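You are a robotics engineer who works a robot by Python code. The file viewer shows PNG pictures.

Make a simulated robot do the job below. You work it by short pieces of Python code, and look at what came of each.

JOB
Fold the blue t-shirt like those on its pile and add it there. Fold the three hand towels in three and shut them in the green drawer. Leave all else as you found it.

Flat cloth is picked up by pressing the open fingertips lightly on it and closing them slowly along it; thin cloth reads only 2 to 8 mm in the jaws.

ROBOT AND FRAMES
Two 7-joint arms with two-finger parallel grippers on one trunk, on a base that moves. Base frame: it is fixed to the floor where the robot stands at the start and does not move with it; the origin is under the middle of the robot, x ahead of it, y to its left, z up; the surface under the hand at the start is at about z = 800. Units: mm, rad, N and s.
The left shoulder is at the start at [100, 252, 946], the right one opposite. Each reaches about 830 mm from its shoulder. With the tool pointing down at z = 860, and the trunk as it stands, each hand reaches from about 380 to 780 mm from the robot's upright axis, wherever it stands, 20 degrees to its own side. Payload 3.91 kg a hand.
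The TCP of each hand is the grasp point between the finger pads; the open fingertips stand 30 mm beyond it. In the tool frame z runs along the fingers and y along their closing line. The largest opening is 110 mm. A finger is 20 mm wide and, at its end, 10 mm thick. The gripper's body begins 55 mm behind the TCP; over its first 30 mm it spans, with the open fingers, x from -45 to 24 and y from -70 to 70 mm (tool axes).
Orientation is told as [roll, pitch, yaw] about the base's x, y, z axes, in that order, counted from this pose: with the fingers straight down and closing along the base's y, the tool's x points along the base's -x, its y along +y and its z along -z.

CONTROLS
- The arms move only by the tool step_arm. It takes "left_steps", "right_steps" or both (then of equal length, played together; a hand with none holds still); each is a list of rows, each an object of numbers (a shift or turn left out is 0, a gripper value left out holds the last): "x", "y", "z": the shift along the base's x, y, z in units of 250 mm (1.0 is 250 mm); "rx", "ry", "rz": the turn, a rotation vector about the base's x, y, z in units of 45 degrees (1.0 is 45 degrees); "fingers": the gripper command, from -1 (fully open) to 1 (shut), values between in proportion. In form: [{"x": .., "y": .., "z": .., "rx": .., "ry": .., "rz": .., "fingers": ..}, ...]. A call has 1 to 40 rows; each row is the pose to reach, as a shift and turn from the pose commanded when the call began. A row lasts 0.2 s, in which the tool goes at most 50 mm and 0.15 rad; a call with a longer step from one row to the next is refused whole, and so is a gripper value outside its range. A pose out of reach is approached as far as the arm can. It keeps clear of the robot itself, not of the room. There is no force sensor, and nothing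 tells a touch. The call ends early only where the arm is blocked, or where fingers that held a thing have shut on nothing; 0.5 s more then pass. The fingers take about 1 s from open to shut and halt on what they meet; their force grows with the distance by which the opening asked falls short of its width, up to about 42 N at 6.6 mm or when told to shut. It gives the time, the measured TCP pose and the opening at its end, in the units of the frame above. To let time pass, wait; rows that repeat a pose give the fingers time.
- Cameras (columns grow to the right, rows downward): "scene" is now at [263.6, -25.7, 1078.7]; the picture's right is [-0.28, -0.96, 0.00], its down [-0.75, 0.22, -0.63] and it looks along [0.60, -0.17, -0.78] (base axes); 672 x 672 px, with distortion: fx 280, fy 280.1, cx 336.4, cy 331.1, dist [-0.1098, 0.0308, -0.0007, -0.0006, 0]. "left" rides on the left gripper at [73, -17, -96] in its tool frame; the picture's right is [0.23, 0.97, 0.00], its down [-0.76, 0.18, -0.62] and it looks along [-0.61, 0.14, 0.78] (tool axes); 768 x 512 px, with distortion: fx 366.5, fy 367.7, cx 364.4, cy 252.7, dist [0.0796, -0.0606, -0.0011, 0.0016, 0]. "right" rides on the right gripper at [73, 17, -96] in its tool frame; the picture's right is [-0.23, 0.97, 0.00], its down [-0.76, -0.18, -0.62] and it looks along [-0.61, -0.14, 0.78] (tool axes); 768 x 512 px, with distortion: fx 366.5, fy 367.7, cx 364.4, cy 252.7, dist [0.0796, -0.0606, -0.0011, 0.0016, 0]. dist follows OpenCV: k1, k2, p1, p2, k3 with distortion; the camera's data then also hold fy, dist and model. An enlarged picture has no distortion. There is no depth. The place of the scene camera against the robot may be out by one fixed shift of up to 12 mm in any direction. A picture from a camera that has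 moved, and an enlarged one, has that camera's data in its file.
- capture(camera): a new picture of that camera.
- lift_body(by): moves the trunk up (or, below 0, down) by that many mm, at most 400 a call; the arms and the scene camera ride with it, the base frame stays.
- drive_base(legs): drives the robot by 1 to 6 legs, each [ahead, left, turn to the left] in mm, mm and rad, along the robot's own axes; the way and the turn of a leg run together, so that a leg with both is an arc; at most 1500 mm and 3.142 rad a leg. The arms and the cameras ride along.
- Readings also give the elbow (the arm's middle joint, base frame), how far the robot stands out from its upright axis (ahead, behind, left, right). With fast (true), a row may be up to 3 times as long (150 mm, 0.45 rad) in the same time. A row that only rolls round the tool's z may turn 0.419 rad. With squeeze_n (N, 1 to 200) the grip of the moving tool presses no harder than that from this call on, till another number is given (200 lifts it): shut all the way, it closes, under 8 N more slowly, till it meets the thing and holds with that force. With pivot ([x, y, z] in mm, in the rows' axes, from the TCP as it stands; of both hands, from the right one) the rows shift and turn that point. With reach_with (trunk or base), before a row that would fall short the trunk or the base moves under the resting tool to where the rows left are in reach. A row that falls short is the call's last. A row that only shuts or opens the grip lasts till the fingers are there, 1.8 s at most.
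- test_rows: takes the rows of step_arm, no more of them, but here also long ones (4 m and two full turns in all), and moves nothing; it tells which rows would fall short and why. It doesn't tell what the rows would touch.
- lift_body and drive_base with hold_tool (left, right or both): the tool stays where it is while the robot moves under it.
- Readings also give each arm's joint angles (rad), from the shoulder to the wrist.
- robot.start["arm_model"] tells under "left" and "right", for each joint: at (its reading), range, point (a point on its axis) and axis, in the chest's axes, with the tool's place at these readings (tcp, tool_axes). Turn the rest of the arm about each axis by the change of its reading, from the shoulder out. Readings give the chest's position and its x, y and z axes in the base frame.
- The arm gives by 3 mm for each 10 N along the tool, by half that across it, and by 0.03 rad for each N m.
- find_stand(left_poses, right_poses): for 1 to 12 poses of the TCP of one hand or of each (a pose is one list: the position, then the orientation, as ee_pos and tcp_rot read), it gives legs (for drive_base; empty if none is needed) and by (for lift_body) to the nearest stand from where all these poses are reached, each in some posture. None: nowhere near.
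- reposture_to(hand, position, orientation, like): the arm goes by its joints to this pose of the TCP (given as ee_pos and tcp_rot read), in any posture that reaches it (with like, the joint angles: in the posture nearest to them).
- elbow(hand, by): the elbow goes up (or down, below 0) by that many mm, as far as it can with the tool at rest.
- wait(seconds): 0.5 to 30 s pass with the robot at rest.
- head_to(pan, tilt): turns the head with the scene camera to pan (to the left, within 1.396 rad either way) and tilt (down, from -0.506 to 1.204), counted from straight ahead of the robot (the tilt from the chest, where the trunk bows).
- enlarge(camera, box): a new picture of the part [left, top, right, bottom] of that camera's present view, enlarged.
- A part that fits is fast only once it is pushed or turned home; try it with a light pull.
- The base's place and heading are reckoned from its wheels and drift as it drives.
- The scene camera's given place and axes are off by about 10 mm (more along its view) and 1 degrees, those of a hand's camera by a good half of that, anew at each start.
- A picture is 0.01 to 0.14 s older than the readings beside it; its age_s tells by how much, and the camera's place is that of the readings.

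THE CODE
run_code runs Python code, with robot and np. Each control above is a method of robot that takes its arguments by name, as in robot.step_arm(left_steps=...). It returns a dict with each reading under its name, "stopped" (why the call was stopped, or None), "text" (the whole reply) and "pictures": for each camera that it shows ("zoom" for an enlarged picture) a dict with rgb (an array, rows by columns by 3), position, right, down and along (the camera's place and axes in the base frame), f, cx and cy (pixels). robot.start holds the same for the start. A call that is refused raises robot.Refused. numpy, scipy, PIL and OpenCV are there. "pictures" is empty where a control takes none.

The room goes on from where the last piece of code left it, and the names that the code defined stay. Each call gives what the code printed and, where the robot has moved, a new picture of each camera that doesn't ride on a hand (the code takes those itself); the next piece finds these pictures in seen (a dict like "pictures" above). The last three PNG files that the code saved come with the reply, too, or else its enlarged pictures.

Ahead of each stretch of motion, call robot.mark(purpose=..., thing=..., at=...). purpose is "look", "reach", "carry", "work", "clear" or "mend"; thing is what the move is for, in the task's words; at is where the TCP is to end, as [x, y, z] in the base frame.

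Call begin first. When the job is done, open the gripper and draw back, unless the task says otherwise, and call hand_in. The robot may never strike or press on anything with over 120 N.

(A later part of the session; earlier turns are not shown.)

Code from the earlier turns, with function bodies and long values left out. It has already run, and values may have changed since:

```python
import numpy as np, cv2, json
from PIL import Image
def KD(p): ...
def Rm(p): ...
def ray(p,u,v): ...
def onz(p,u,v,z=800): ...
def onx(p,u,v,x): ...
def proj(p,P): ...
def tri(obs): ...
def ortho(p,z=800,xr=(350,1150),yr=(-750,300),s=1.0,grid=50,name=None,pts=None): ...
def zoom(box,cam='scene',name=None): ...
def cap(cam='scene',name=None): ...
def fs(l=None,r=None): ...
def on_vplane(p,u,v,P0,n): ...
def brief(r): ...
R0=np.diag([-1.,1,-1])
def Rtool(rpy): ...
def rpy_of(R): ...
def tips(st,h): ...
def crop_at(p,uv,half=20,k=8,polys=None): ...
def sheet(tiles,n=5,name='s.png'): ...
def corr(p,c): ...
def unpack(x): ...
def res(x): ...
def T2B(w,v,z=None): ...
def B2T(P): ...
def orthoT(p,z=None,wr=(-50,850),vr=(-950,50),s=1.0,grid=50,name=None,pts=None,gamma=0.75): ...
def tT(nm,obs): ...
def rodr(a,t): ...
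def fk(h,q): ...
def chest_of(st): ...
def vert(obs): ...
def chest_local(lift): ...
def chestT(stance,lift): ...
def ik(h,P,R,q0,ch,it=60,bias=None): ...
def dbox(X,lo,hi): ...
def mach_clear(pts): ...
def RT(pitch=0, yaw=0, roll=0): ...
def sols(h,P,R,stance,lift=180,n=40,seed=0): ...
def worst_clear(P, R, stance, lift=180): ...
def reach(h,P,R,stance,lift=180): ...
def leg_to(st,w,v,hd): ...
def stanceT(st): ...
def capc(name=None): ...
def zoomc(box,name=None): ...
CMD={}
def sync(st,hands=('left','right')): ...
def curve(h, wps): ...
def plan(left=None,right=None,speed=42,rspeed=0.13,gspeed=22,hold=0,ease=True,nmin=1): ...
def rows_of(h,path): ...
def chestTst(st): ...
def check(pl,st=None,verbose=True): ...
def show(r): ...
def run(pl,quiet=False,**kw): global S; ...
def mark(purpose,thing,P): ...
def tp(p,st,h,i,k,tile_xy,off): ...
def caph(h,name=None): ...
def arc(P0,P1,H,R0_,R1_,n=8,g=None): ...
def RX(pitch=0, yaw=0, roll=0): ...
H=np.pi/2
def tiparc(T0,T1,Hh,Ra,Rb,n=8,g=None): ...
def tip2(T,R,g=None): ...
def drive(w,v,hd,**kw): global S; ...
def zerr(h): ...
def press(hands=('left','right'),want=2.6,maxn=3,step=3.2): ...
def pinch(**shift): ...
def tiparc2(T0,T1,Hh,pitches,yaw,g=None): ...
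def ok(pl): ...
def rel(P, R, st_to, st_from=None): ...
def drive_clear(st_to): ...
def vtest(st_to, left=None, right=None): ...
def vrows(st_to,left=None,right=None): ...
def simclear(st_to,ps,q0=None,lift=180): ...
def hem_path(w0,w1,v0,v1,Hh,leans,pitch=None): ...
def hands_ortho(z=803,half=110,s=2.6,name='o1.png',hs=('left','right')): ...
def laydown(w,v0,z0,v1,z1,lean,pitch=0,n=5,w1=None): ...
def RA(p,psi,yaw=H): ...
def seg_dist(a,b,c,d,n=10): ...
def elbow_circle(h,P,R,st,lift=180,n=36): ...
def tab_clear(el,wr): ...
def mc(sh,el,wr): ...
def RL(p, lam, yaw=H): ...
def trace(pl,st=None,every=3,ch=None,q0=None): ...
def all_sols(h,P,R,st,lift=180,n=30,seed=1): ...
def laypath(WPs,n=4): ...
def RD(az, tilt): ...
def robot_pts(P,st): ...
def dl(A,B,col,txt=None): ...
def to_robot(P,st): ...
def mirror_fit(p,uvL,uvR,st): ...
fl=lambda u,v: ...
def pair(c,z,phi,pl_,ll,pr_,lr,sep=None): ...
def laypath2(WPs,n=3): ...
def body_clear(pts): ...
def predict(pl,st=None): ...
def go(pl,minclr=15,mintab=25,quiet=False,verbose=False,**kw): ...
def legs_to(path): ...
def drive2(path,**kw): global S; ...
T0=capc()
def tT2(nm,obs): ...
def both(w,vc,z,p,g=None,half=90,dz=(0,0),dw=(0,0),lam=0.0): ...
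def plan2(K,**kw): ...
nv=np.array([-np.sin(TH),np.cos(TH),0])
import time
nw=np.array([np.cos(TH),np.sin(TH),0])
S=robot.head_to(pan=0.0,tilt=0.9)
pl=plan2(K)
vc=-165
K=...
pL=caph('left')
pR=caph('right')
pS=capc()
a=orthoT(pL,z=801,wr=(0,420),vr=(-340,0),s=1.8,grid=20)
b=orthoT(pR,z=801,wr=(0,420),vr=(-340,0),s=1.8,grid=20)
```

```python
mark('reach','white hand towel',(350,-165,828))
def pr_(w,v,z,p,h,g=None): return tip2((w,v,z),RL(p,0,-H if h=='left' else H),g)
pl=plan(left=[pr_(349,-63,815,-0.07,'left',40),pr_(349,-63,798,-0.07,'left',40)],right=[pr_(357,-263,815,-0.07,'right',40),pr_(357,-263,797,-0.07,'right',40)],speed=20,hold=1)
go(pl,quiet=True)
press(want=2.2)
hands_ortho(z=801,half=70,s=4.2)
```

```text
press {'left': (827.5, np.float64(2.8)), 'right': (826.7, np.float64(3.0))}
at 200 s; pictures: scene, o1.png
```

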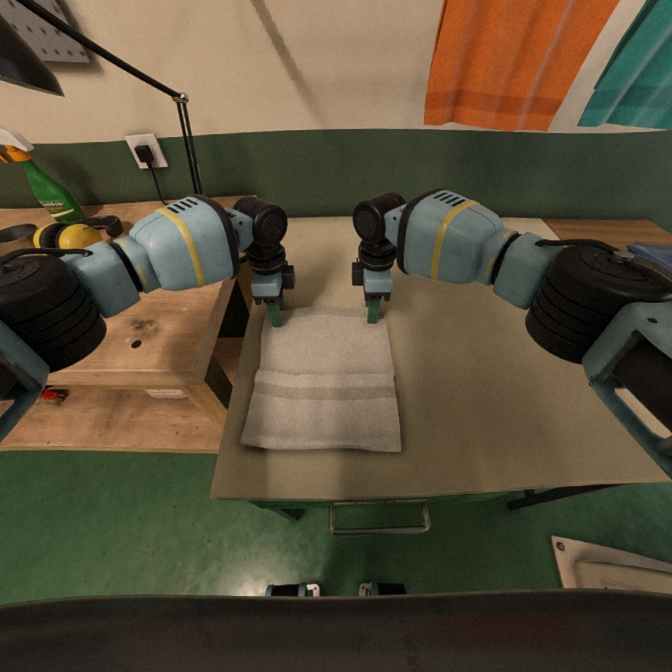

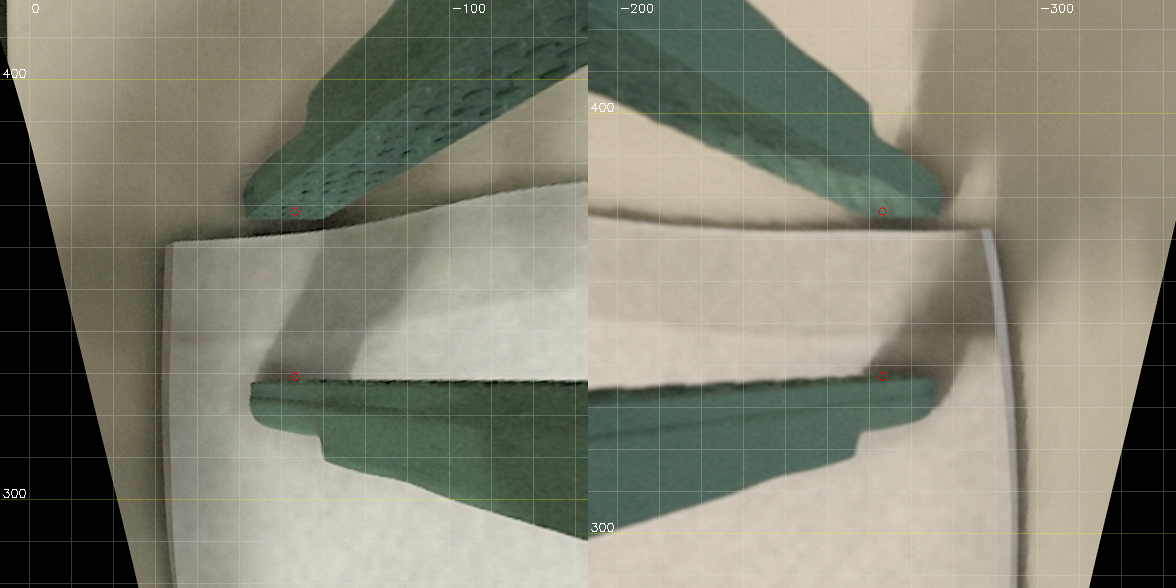

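```python
pinch(left=(-14,0,0.5),right=(-14,0,0.5))
pL=caph('left','l.png'); pR=caph('right','r.png')
```

```text
t 201.6 stopped None
left [338.9 -64.3 828.7] err [ 1.8 -1.3  3.5] rerr 0.008 w 7.0 elbow [ 119.  133. 1068.] q [ 1.91  0.29 -1.62  1.08  1.54 -1.46 -0.78] 
right [ 347.  -263.1  827.6] err [ 1.9 -0.1  3.4] rerr 0.004 w 5.0 elbow [ 128. -462. 1066.] q [ 1.91  0.17 -1.62  0.96  1.54 -1.46 -0.77] clr 391
stance [-268.16  -188.032    0.007] chest z 1128.5
at 202 s; pictures: scene, l.png, r.png
```

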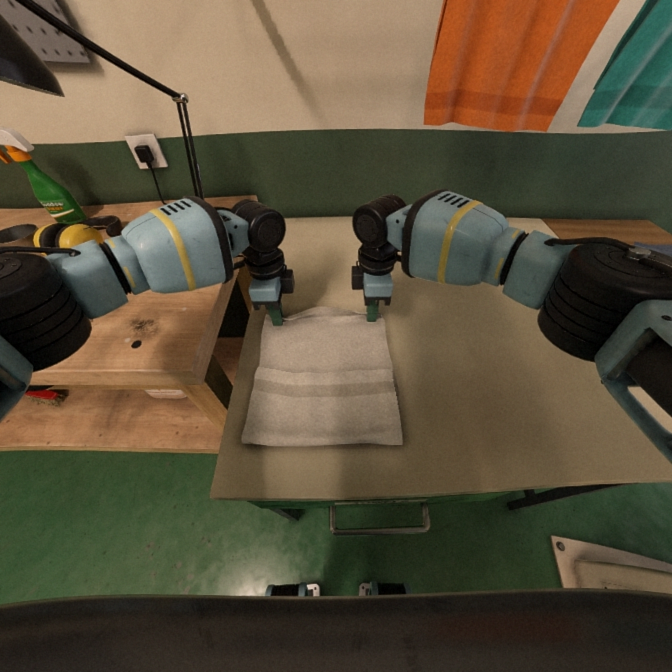

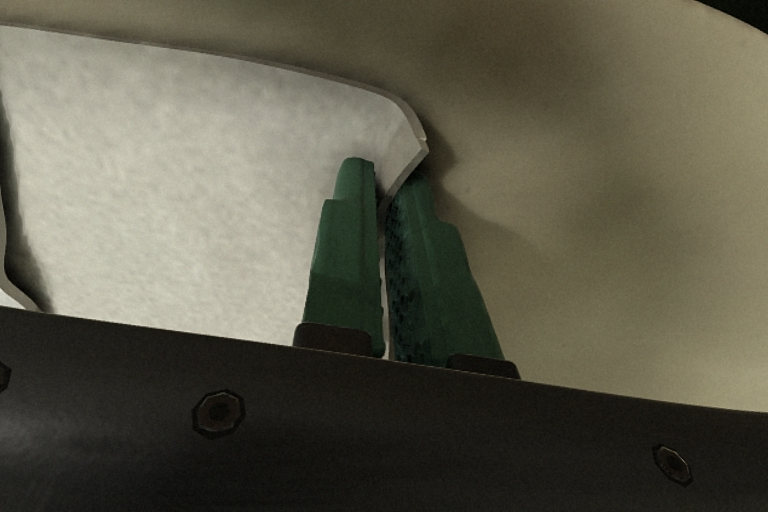

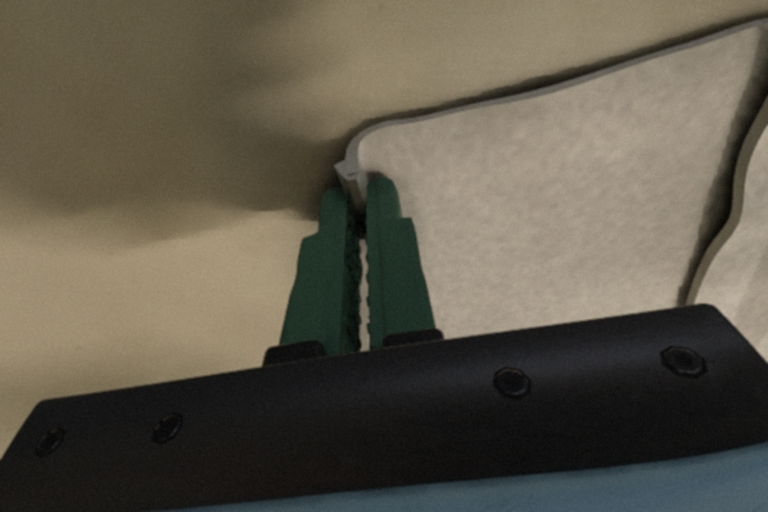

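```python
def fold_over(eL,eR,Hh=88,zend=822,p1=0.5,n=6):
    wp={}
    for h,e in (('left',eL),('right',eR)):
        P,R,g=CMD[h]; T0=P+30*R[:,2]; yaw=-H if h=='left' else H
        A=arc(T0,(e[0],e[1],zend),Hh,R0,R0,n); ps=np.linspace(-0.07,p1,n+1)[1:]
        wp[h]=[tip2(Q,RL(p,0,yaw),0) for (Q,_,_),p in zip(A,ps)]
    return wp
mark('work','white hand towel',(100,-165,848))
wp=fold_over((117,-66),(112,-264))
print([np.round(w[0]+30*w[1][:,2]) for w in wp['left']])
go(plan(**wp,speed=32))
pS=capc('s.png'); orthoT(pS,z=808,wr=(-50,450),vr=(-400,50),s=1.6,name='o2.png');
pL=caph('left','l.png'); pR=caph('right','r.png')
```

```text
[array([315., -63., 842.]), array([276., -64., 879.]), array([226., -64., 897.]), array([176., -65., 891.]), array([137., -66., 864.]), array([117., -66., 822.])]
t 204.4 stopped None
left [102.5 -67.5 849.1] err [-0.2 -1.5  0.8] rerr 0.002 w 6.2 elbow [  81.  230. 1065.] q [ 1.92  0.59 -1.85  2.46  0.73 -1.61  0.35] 
right [  98.2 -264.5  848.2] err [ 0.5 -0.5 -0.1] rerr 0.002 w 4.9 elbow [ 112. -549. 1072.] q [ 1.95  0.43 -1.87  2.4   0.79 -1.64  0.47] clr 378
stance [-268.16  -188.032    0.009] chest z 1127.5
at 204 s; pictures: scene, o2.png, l.png, r.png
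```

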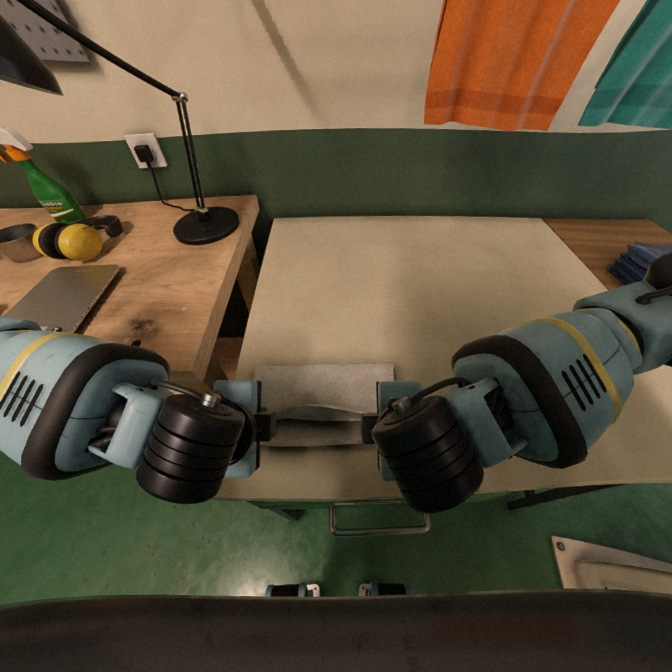

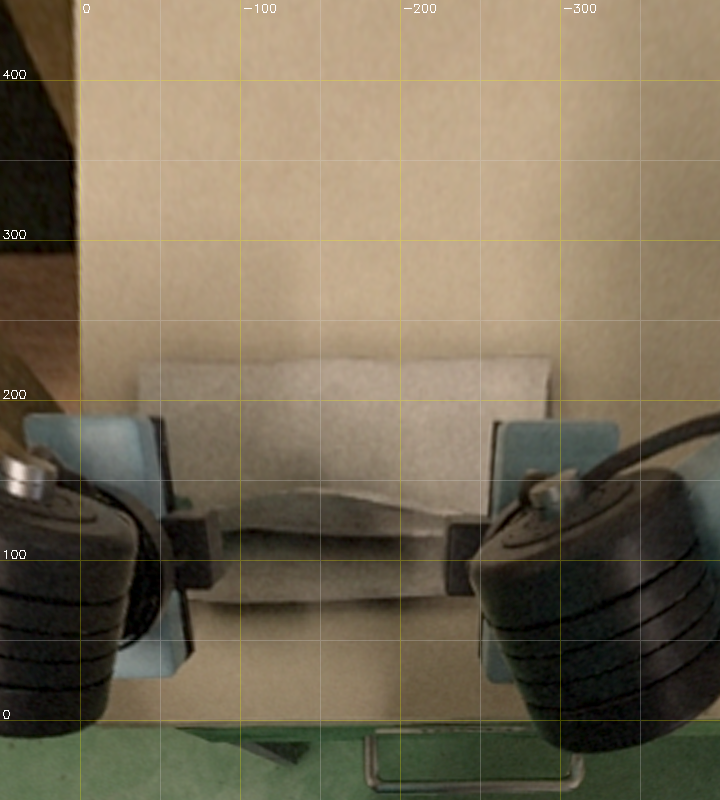

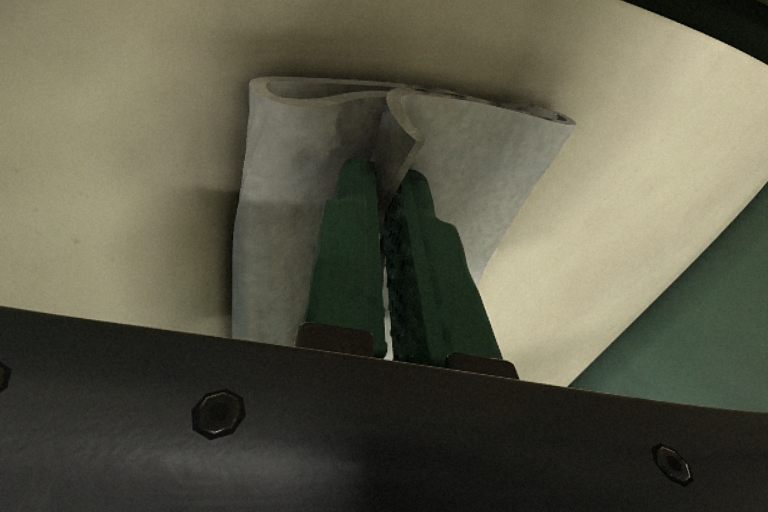

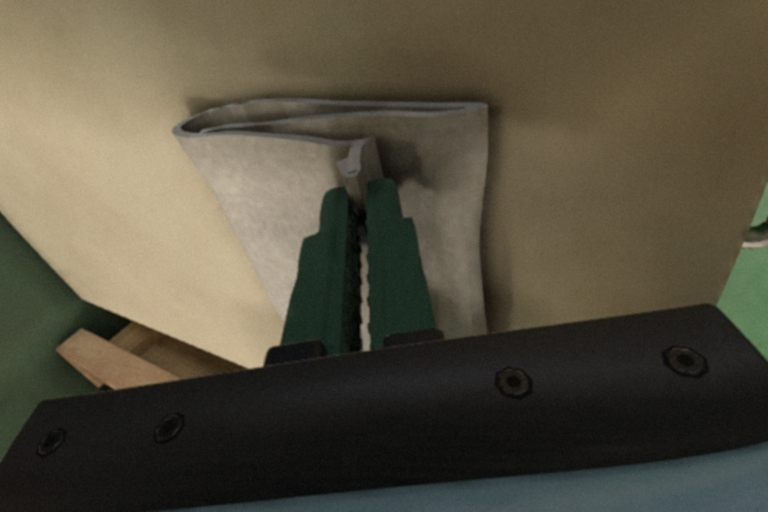

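```python
def tipof(h):
    P,R,g=CMD[h]; return P+30*R[:,2]
def rel2(dw,dz,p,g,spread=0):
    return tuple(tip2(T0[h]+[dw,spread*(1 if h=='left' else -1),dz],RL(p,0,-H if h=='left' else H),g) for h in ('left','right'))
T0={h:tipof(h) for h in ('left','right')}
mark('clear','white hand towel',(200,-165,1000))
K=[rel2(-4,0,0.56,0,2),rel2(-10,5,0.58,26,2),rel2(-26,30,0.5,36,2),rel2(-10,90,0.45,44),both(235,-175,1010,1.0,50)]
pl=plan2(K,speed=36,gspeed=14)
go(pl,verbose=True)
pS=capc('s.png'); orthoT(pS,z=810,wr=(-50,450),vr=(-400,50),s=1.6,name='o2.png');
```

```text
{'left': {'n': 11, 'mach': 811, 'table': 68, 'err': 24, 'elbow': [74.0, 200.0, 1244.0], 'q': [2.53, 0.49, -1.97, 2.38, 0.77, -1.5, 0.44]}, 'right': {'n': 11, 'mach': 369, 'table': 150, 'err': 14, 'elbow': [105.0, -566.0, 1166.0], 'q': [2.23, 0.49, -1.69, 2.34, 0.69, -1.73, 0.26]}}
Traceback (most recent call last):
  File "code114", line 9, in <module>
    go(pl,verbose=True)
    ~~^^^^^^^^^^^^^^^^^
  File "code91", line 17, in go
    if not o or min(p['mach'] for p in pr.values())<minclr or min(p['table'] for p in pr.values())<mintab: raise RuntimeError(f'not run: {t}; {pr}')
                                                                                                           ^^^^^^^^^^^^^^^^^^^^^^^^^^^^^^^^^^^^^^^^^
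RuntimeError: not run: left hand would fall short: row 4, 5, 6, 7, 8 (row 4: joint 4 at its end (1 is at the shoulder); short by 30.0 mm and 0.07 rad; another posture of the arm reaches the last pose; with reach_with the robot looks for a place from which the rows are in reach); {'left': {'n': 11, 'mach': 811, 'table': 68, 'err': 24, 'elbow': [74.0, 200.0, 1244.0], 'q': [2.53, 0.49, -1.97, 2.38, 0.77, -1.5, 0.44]}, 'right': {'n': 11, 'mach': 369, 'table': 150, 'err': 14, 'elbow': [105.0, -566.0, 1166.0], 'q': [2.23, 0.49, -1.69, 2.34, 0.69, -1.73, 0.26]}}
at 204 s; pictures: scene
```

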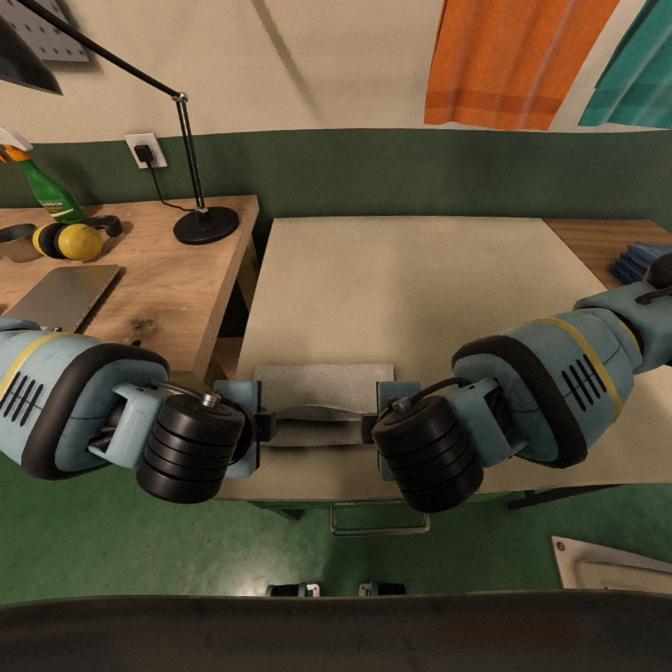

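```python
K=[rel2(-2,1,0.5,0,2),rel2(-8,5,0.47,26,2),rel2(-26,24,0.32,36,2),rel2(-5,80,0.3,44),both(250,-175,1010,0.95,50)]
pl=plan2(K,speed=36,gspeed=14)
go(pl,verbose=True)
pS=capc('s.png'); orthoT(pS,z=810,wr=(-50,450),vr=(-400,50),s=1.6,name='o2.png');
```

```text
{'left': {'n': 12, 'mach': 822, 'table': 73, 'err': 0, 'elbow': [86.0, 222.0, 1166.0], 'q': [2.24, 0.57, -1.67, 2.31, 0.74, -1.63, 0.17]}, 'right': {'n': 12, 'mach': 367, 'table': 159, 'err': 0, 'elbow': [102.0, -570.0, 1177.0], 'q': [2.27, 0.5, -1.7, 2.28, 0.76, -1.65, 0.23]}}
t 207.4 stopped None
left [ 226.1  -85.7 1026.9] err [ 0.5 -0.7 -0.6] rerr 0.005 w 50.6 elbow [  88.  221. 1165.] q [ 2.24  0.57 -1.67  2.31  0.74 -1.63  0.16] 
right [ 226.8 -266.1 1027.4] err [ 1.2 -1.1 -0.1] rerr 0.002 w 50.9 elbow [ 101. -571. 1178.] q [ 2.28  0.5  -1.7   2.28  0.76 -1.64  0.23] clr 365
stance [-268.26  -188.022    0.009] chest z 1127.7
at 207 s; pictures: scene, s.png, o2.png
```

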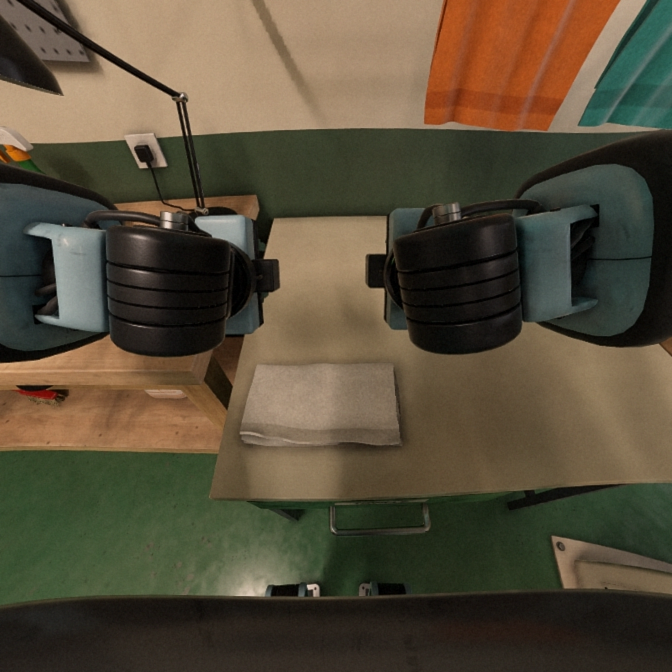

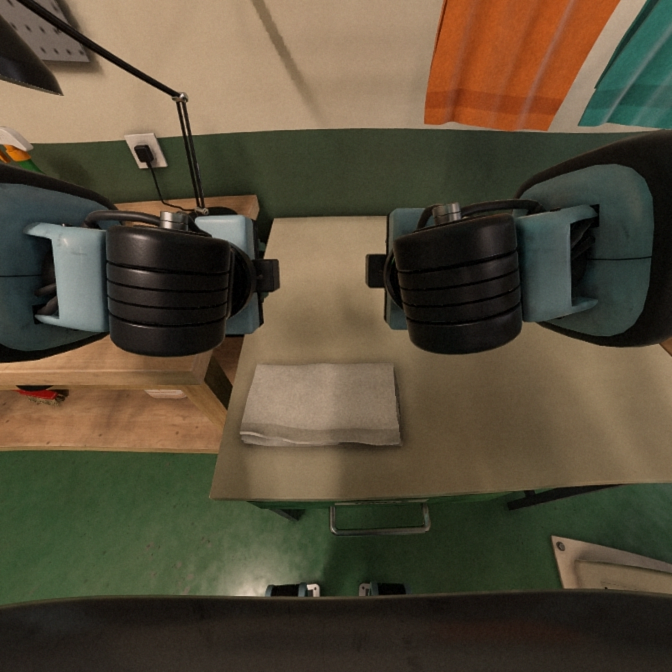

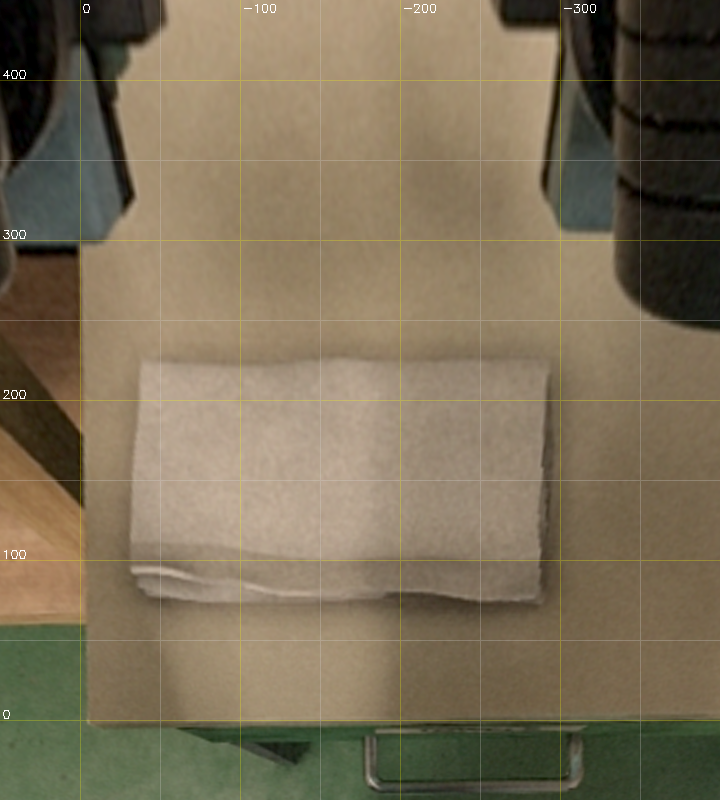

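```python
zo=zoomc([400,20,600,220],'z1.png')
st=(-286,-452,0.0); print(drive_clear(st))
mark('reach','orange hand towel',(208,-440,1027))
drive(*st)
pS2=capc('s.png')
```

```text
112.45133802424239
t 210.3 stopped None
left [ 208.7 -345.5 1027.1] err [0. 0. 0.] rerr 0.0 w 50.6 elbow [  73.  -38. 1165.] q [ 2.24  0.57 -1.67  2.31  0.74 -1.63  0.16] 
right [ 207.  -525.7 1027.4] err [0. 0. 0.] rerr 0.0 w 50.9 elbow [  79. -830. 1178.] q [ 2.28  0.5  -1.7   2.28  0.76 -1.64  0.23] clr 120
stance [-288.474 -443.264   -0.002] chest z 1127.7
at 210 s; pictures: scene, z1.png, s.png
```

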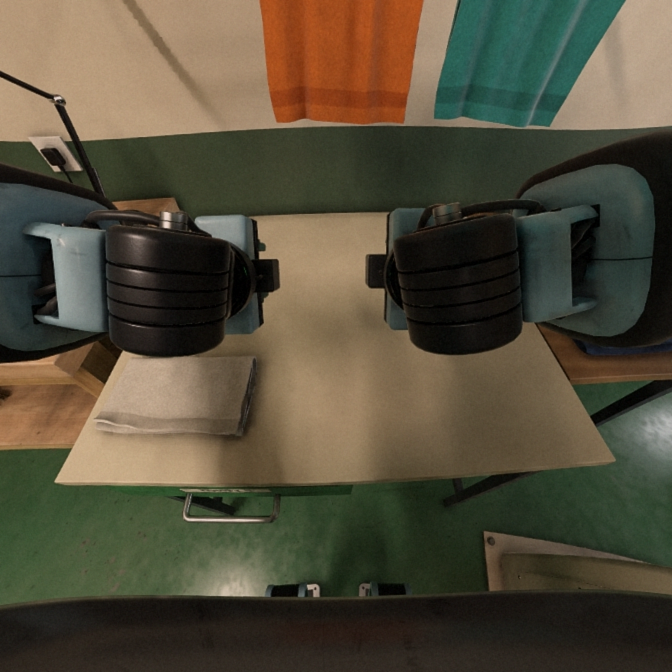

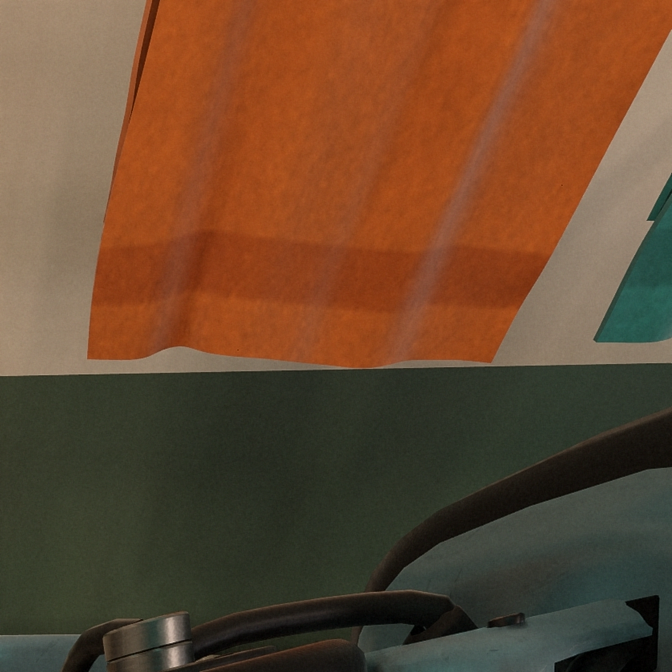

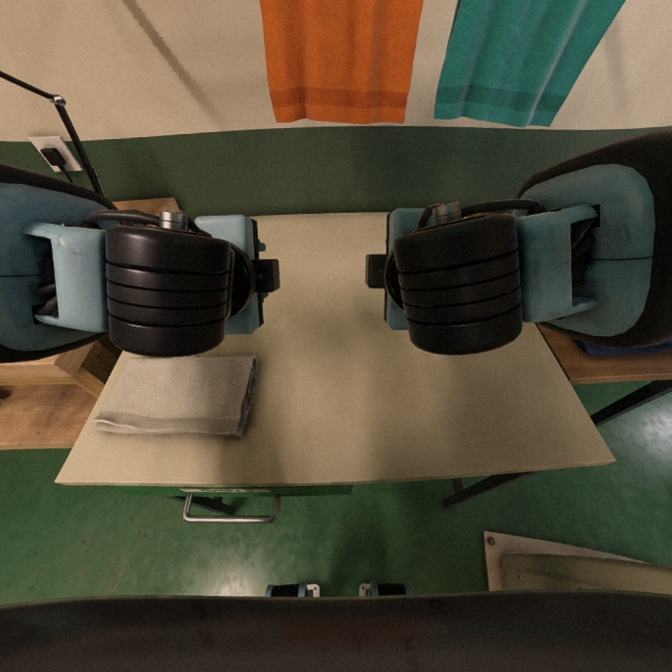

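```python
oL=tT2('OL',[(zo,88,359),(pS2,275,123)]); oR=tT2('OR',[(zo,493,362),(pS2,404,123)])
for (u,v) in [(275,123),(404,123),(435,118),(550,127)]:
    print([B2T(on_vplane(pS2,u,v,T2B(w,0,0),nw)).round() for w in (510,525)])
print('table corners',B2T(onz(pS2,55,482,797)).round(),B2T(onz(pS2,615,460,797)).round())
z2=zoomc([160,440,320,560],'z2.png')
```

```text
OL [ 512. -346. 1121.] [0.4 0.4]
OR [ 519. -579. 1116.] [0.3 0.3]
[array([ 510., -346., 1121.]), array([ 525., -344., 1118.])]
[array([ 510., -577., 1118.]), array([ 525., -580., 1115.])]
[array([ 510., -631., 1127.]), array([ 525., -636., 1124.])]
[array([ 510., -852., 1119.]), array([ 525., -862., 1115.])]
table corners [ -2.  -3. 797.] [  15. -896.  797.]
at 210 s; pictures: z2.png
```

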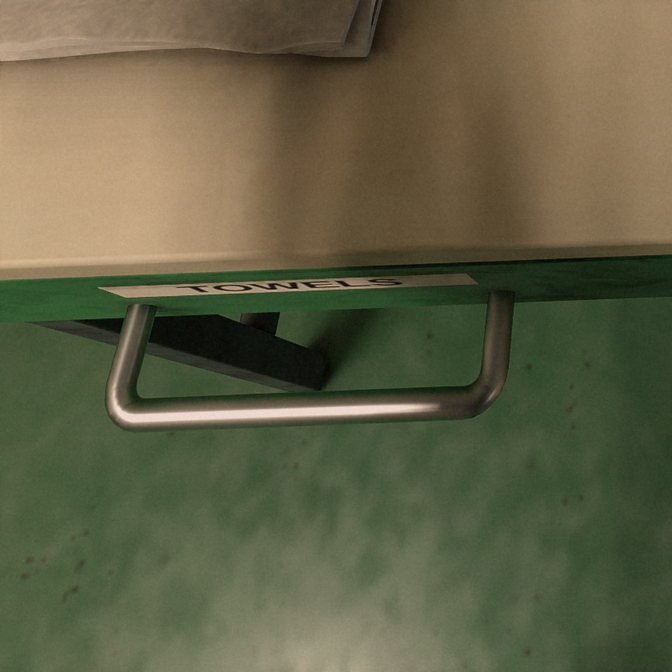

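```python
vc=-462
mark('reach','orange hand towel',(490,vc,1130))
pl=plan2([both(440,vc,1080,2.0,50,half=91)])
go(pl,verbose=True)
pL=caph('left','l.png'); pR=caph('right','r.png'); pS=capc()
```

```text
{'left': {'n': 10, 'mach': 573, 'table': 129, 'err': 0, 'elbow': [107.0, -119.0, 1107.0], 'q': [2.07, 0.3, -1.97, 1.49, -0.51, -1.42, 0.53]}, 'right': {'n': 10, 'mach': 119, 'table': 129, 'err': 0, 'elbow': [98.0, -794.0, 1119.0], 'q': [2.11, 0.38, -2.03, 1.55, -0.52, -1.41, 0.59]}}
t 212.8 stopped None
left [ 412.8 -371.6 1068.1] err [ 0.  -0.6  0.6] rerr 0.005 w 50.6 elbow [ 106. -121. 1108.] q [ 2.07  0.3  -1.98  1.49 -0.51 -1.42  0.53] 
right [ 412.6 -554.3 1067.9] err [-0.2 -1.3  0.4] rerr 0.002 w 50.9 elbow [  97. -795. 1119.] q [ 2.11  0.38 -2.03  1.55 -0.52 -1.41  0.59] clr 130
stance [-288.503 -443.563   -0.002] chest z 1127.9
at 213 s; pictures: scene, l.png, r.png
```

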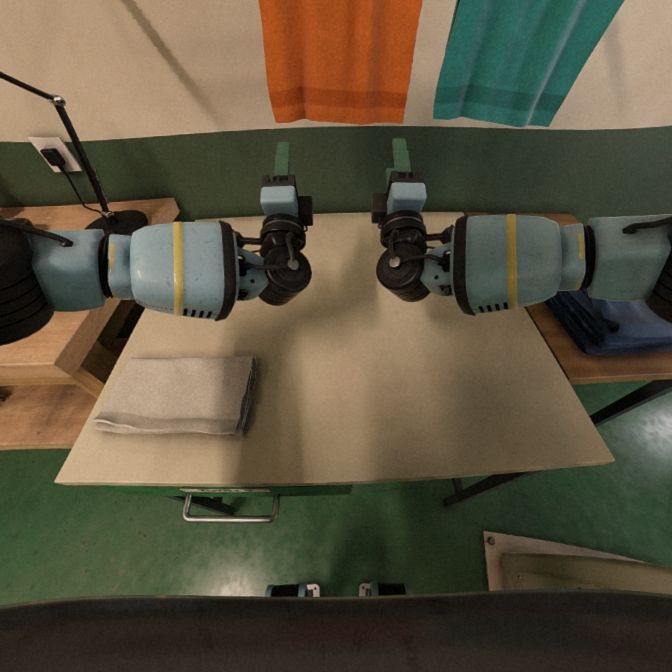

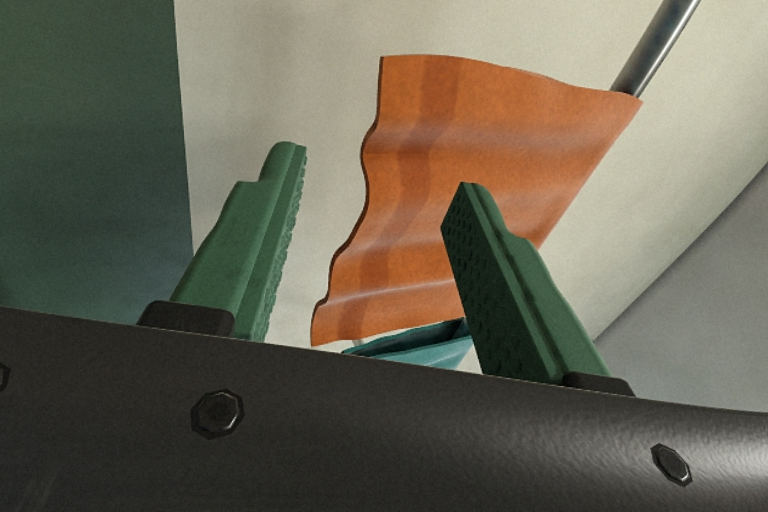

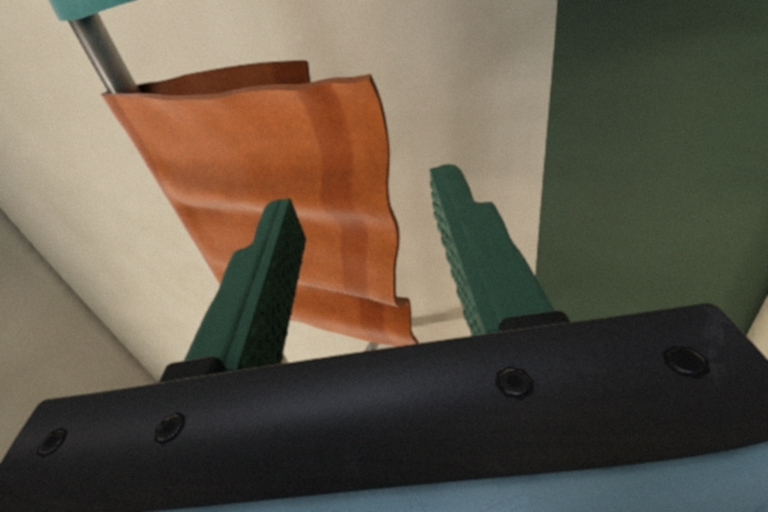

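```python
z1=zoomc([250,10,430,190])
def zpx(z,p,u,v):
    X=np.array(p['position'])+ray(p,u,v)*700; return proj(z,X)[0]
oL=tT2('OL',[(pS,275,123),(pL,382,56)]); oR=tT2('OR',[(pS,404,123),(pR,370,75)])
print('back R',B2T(on_vplane(pR,308,61,T2B(520,oR[1],1100),nv)).round())
```

```text
OL [ 522. -347. 1118.] [2.2 2.2]
OR [ 528. -579. 1113.] [3.2 3.2]
back R [ 570. -579. 1176.]
at 213 s; pictures: 435_zoom.png
```

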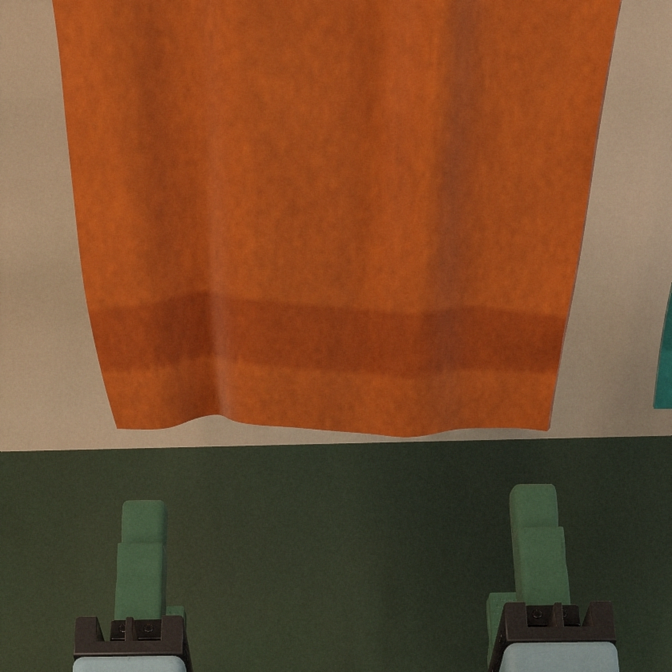

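```python
vc=-463; dw=(0,7); dz=(0,-4)
go(plan2([both(536,vc,1132,2.2,50,dz=dz,dw=dw,half=91)],speed=35),quiet=True)
go(plan2([both(521,vc,1152,2.2,0,dz=dz,dw=dw,half=91)],gspeed=11,ease=False,hold=1))
pL=caph('left','l.png'); pR=caph('right','r.png')
assert 1.8<S['left_width']<9 and 1.8<S['right_width']<9
mark('carry','orange hand towel',(240,-445,1265))
K=[both(405,-458,1190,1.8,0,half=93,dz=(0,-2),dw=(0,3)),both(215,-447,1250,1.15,0,half=96)]
go(plan2(K,speed=36),verbose=True)
```

```text
t 215.9 stopped None
left [ 496.7 -372.9 1134.3] err [-0.  -0.9 -0. ] rerr 0.004 w 3.2 elbow [ 114. -185. 1110.] q [ 2.08  0.1  -1.98  0.92 -0.65 -1.2   0.77] 
right [ 503.5 -555.1 1130.2] err [-0.2 -1.1 -0.1] rerr 0.003 w 3.6 elbow [ 111. -726. 1112.] q [ 2.09  0.17 -2.02  0.95 -0.67 -1.19  0.84] clr 136
stance [-288.503 -443.563   -0.002] chest z 1127.4
{'left': {'n': 12, 'mach': 569, 'table': 174, 'err': 0, 'elbow': [27.0, -47.0, 1291.0], 'q': [2.66, 0.54, -1.4, 2.14, 1.1, -1.72, -0.04]}, 'right': {'n': 12, 'mach': 100, 'table': 171, 'err': 0, 'elbow': [9.0, -850.0, 1305.0], 'q': [2.74, 0.57, -1.48, 2.15, 1.14, -1.64, -0.02]}}
Traceback (most recent call last):
  File "code120", line 8, in <module>
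    go(plan2(K,speed=36),verbose=True)
    ~~^^^^^^^^^^^^^^^^^^^^^^^^^^^^^^^^
  File "code91", line 17, in go
    if not o or min(p['mach'] for p in pr.values())<minclr or min(p['table'] for p in pr.values())<mintab: raise RuntimeError(f'not run: {t}; {pr}')
                                                                                                           ^^^^^^^^^^^^^^^^^^^^^^^^^^^^^^^^^^^^^^^^^
RuntimeError: not run: left hand would fall short: row 12 (row 12: the arm would meet the robot's body; short by 13.0 mm and 0.035 rad; the last pose is in reach with the trunk moved by 50.0 mm; with reach_with the robot looks for a place from which the rows are in reach)
right hand would fall short: row 12 (row 12: the arm would meet the robot's body; short by 15.0 mm and 0.052 rad; the last pose is in reach with the trunk moved by 50.0 mm; with reach_with the robot looks for a place from which the rows are in reach); {'left': {'n': 12, 'mach': 569, 'table': 174, 'err': 0, 'elbow': [27.0, -47.0, 1291.0], 'q': [2.66, 0.54, -1.4, 2.14, 1.1, -1.72, -0.04]}, 'right': {'n': 12, 'mach': 100, 'table': 171, 'err': 0, 'elbow': [9.0, -850.0, 1305.0], 'q': [2.74, 0.57, -1.48, 2.15, 1.14, -1.64, -0.02]}}
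at 216 s; pictures: scene, l.png, r.png
```

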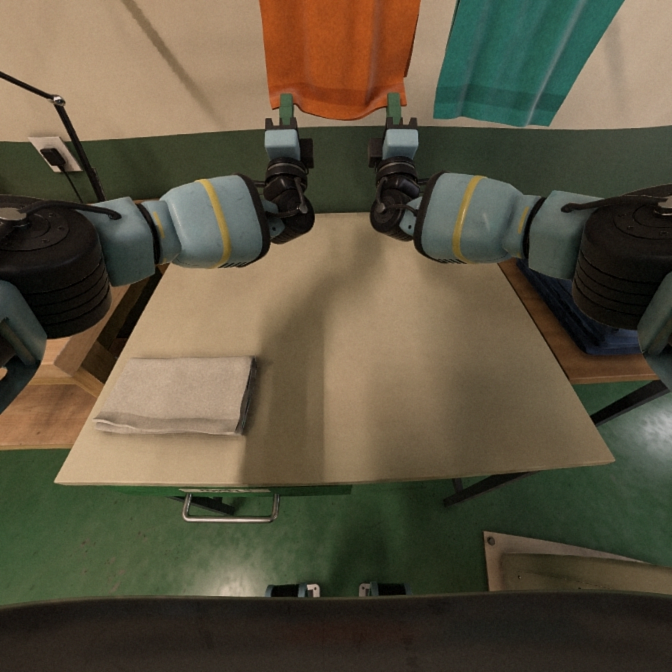

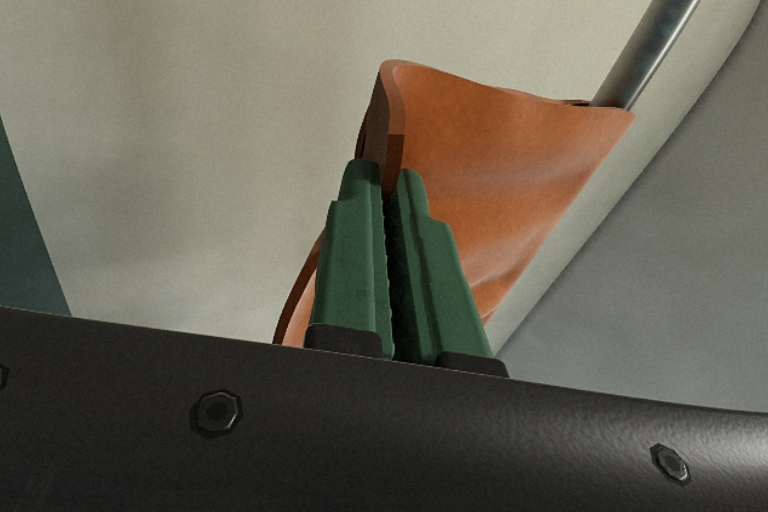

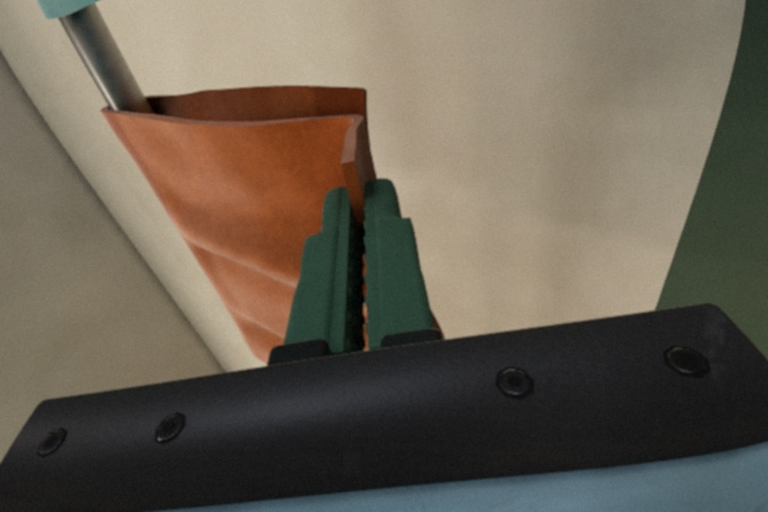

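```python
K=[both(405,-458,1190,1.8,0,half=94,dz=(0,-2),dw=(0,3)),both(235,-447,1245,1.12,0,half=98)]
go(plan2(K,speed=36),verbose=True)
time.sleep(0.6)
pS=capc('s.png')
```

```text
{'left': {'n': 11, 'mach': 577, 'table': 175, 'err': 0, 'elbow': [29.0, -45.0, 1287.0], 'q': [2.65, 0.54, -1.43, 2.09, 1.1, -1.67, -0.08]}, 'right': {'n': 11, 'mach': 100, 'table': 171, 'err': 0, 'elbow': [11.0, -850.0, 1301.0], 'q': [2.73, 0.57, -1.51, 2.09, 1.14, -1.59, -0.06]}}
Traceback (most recent call last):
  File "code121", line 2, in <module>
    go(plan2(K,speed=36),verbose=True)
    ~~^^^^^^^^^^^^^^^^^^^^^^^^^^^^^^^^
  File "code91", line 17, in go
    if not o or min(p['mach'] for p in pr.values())<minclr or min(p['table'] for p in pr.values())<mintab: raise RuntimeError(f'not run: {t}; {pr}')
                                                                                                           ^^^^^^^^^^^^^^^^^^^^^^^^^^^^^^^^^^^^^^^^^
RuntimeError: not run: right hand would fall short: row 11 (row 11: the arm would meet the robot's body; short by 4.0 mm and 0.017 rad; the last pose is in reach with the trunk moved by 50.0 mm; with reach_with the robot looks for a place from which the rows are in reach); {'left': {'n': 11, 'mach': 577, 'table': 175, 'err': 0, 'elbow': [29.0, -45.0, 1287.0], 'q': [2.65, 0.54, -1.43, 2.09, 1.1, -1.67, -0.08]}, 'right': {'n': 11, 'mach': 100, 'table': 171, 'err': 0, 'elbow': [11.0, -850.0, 1301.0], 'q': [2.73, 0.57, -1.51, 2.09, 1.14, -1.59, -0.06]}}
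at 216 s; pictures: scene
```

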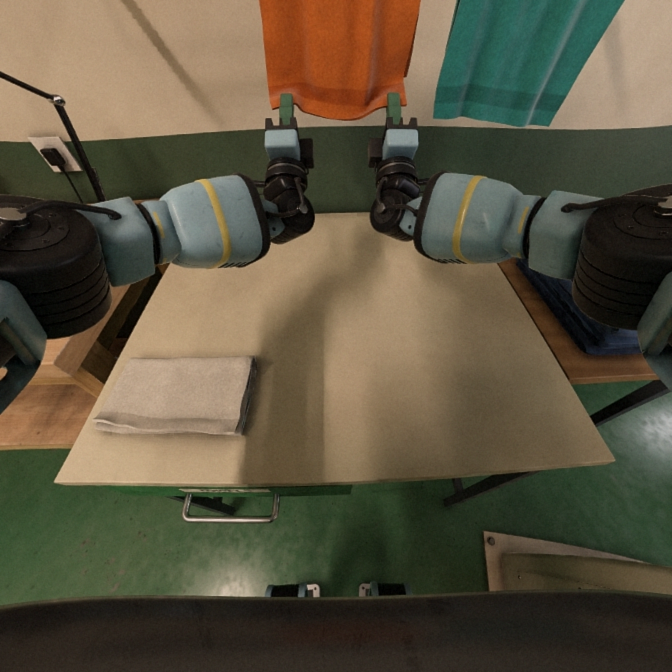

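```python
for w,z,p in [(235,1238,1.1),(245,1242,1.1),(235,1240,0.95),(235,1240,1.3),(235,1240,1.45),(250,1240,1.25)]:
    K=[both(405,-458,1190,1.8,0,half=94,dz=(0,-2),dw=(0,3)),both(w,-447,z,p,0,half=98)]
    pl=plan2(K,speed=36); o,t=ok(pl); print(w,z,p,o,t[:150].replace('\n',' '),[v['elbow'] for v in predict(pl).values()])
```

```text
235 1238 1.1 True every row is in reach [[30.0, -45.0, 1285.0], [13.0, -850.0, 1299.0]]
245 1242 1.1 True every row is in reach [[30.0, -46.0, 1285.0], [14.0, -849.0, 1299.0]]
235 1240 0.95 False left hand would fall short: row 12 (row 12: the arm would meet the robot's body; short by 9.0 mm and 0.052 rad; the last pose is in reach with the tru [[29.0, -51.0, 1291.0], [12.0, -844.0, 1306.0]]
235 1240 1.3 True every row is in reach [[34.0, -41.0, 1275.0], [18.0, -853.0, 1289.0]]
235 1240 1.45 True every row is in reach [[40.0, -41.0, 1266.0], [25.0, -853.0, 1279.0]]
250 1240 1.25 True every row is in reach [[34.0, -42.0, 1276.0], [18.0, -852.0, 1290.0]]
at 216 s; pictures: scene
```

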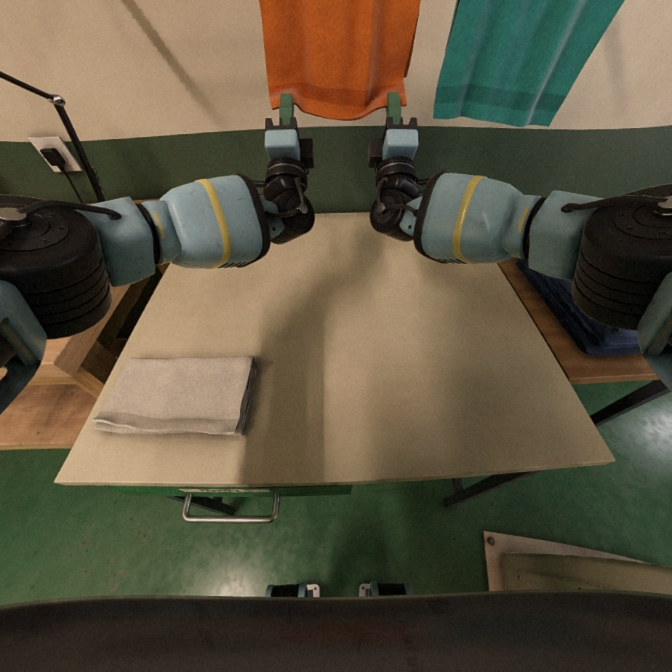

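```python
K=[both(405,-458,1190,1.8,0,half=94,dz=(0,-2),dw=(0,3)),both(235,-447,1243,1.3,0,half=98)]
go(plan2(K,speed=36))
time.sleep(1.0)
pS=capc('s.png')
```

```text
t 219.0 stopped None
left [ 205.9 -350.1 1250.9] err [-0.2 -1.1 -0.1] rerr 0.004 w 3.0 elbow [  34.  -42. 1276.] q [ 2.62  0.56 -1.47  2.21  0.87 -1.69  0.  ] 
right [ 205.7 -545.8 1251.1] err [-0.4 -0.8  0.1] rerr 0.003 w 3.5 elbow [  21. -854. 1284.] q [ 2.66  0.58 -1.52  2.22  0.9  -1.64  0.02] clr 99
stance [-288.503 -443.563   -0.002] chest z 1126.8
at 220 s; pictures: scene, s.png
```

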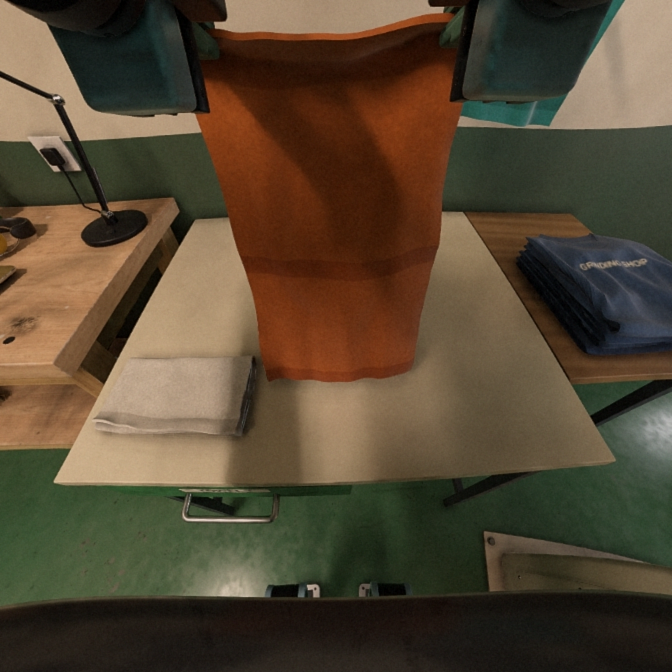

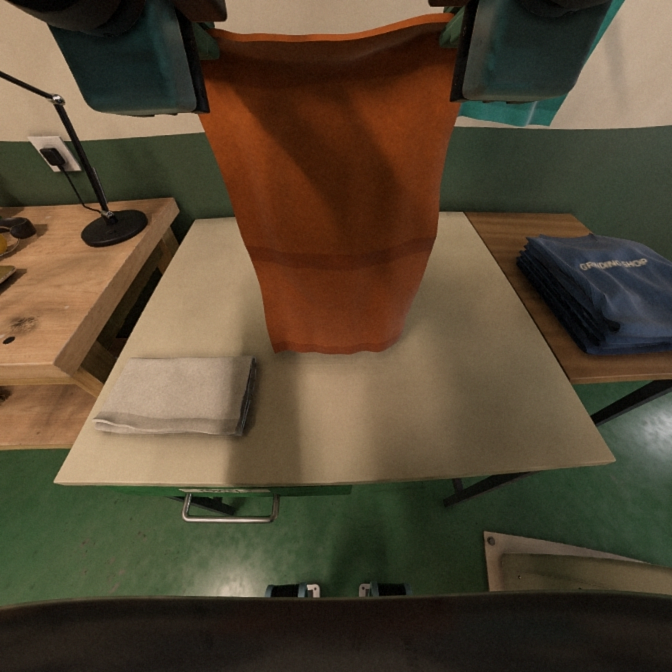

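```python
def hem_row(p,col=335,r0=300,r1=430,test=lambda c:(c[:,0]>1.6*c[:,1])):
    c=p['rgb'][r0:r1,col].astype(float); m=np.where(test(c))[0]; return r0+m.max() if len(m) else None
for i in range(6):
    p=capc(); r=hem_row(p); print(r, B2T(onz(p,335,r,812)).round())
Image.fromarray(p['rgb']).save('s.png')
```

```text
347 [ 242. -447.  812.]
350 [ 235. -447.  812.]
352 [ 230. -446.  812.]
350 [ 235. -447.  812.]
347 [ 242. -447.  812.]
345 [ 246. -447.  812.]
at 224 s; pictures: s.png
```

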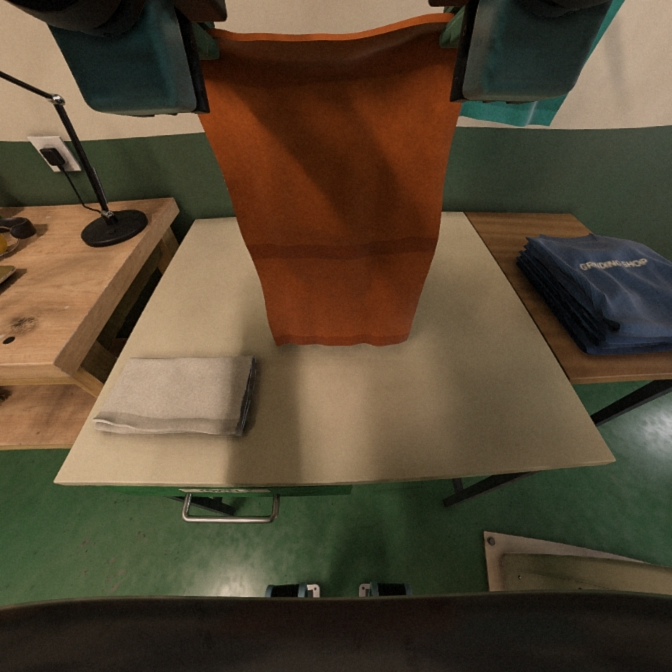

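```python
vc=-447
mark('carry','orange hand towel',(25,vc,985))
K=[both(272,vc,1248,1.3,0,half=98),both(312,vc,1244,1.28,0,half=98),both(288,vc,1214,1.2,0,half=98),both(152,vc,1083,0.7,0,half=98),both(28,vc,955,0.12,0,half=98)]
go(plan2(K,speed=26),verbose=True)
pL=caph('left'); pR=caph('right')
a=orthoT(pL,z=800,wr=(-20,400),vr=(-620,-280),s=1.8,grid=20); b=orthoT(pR,z=800,wr=(-20,400),vr=(-620,-280),s=1.8,grid=20)
Image.fromarray(np.hstack([a,b])).save('o1.png')
```

```text
{'left': {'n': 19, 'mach': 549, 'table': 210, 'err': 0, 'elbow': [80.0, -51.0, 1161.0], 'q': [2.2, 0.53, -1.47, 2.44, 1.66, -1.63, 0.35]}, 'right': {'n': 19, 'mach': 101, 'table': 287, 'err': 0, 'elbow': [71.0, -846.0, 1178.0], 'q': [2.27, 0.55, -1.53, 2.45, 1.68, -1.57, 0.32]}}
t 228.9 stopped None
left [  23.7 -349.8  984.9] err [-0.7 -0.8  0.1] rerr 0.007 w 2.9 elbow [  80.  -53. 1164.] q [ 2.2   0.52 -1.48  2.44  1.66 -1.63  0.35] 
right [  23.9 -546.   985.1] err [-0.5 -1.   0.3] rerr 0.006 w 3.5 elbow [  70. -846. 1179.] q [ 2.26  0.56 -1.53  2.46  1.67 -1.57  0.33] clr 112
stance [-288.503 -443.563   -0.002] chest z 1128.4
at 229 s; pictures: scene, o1.png
```

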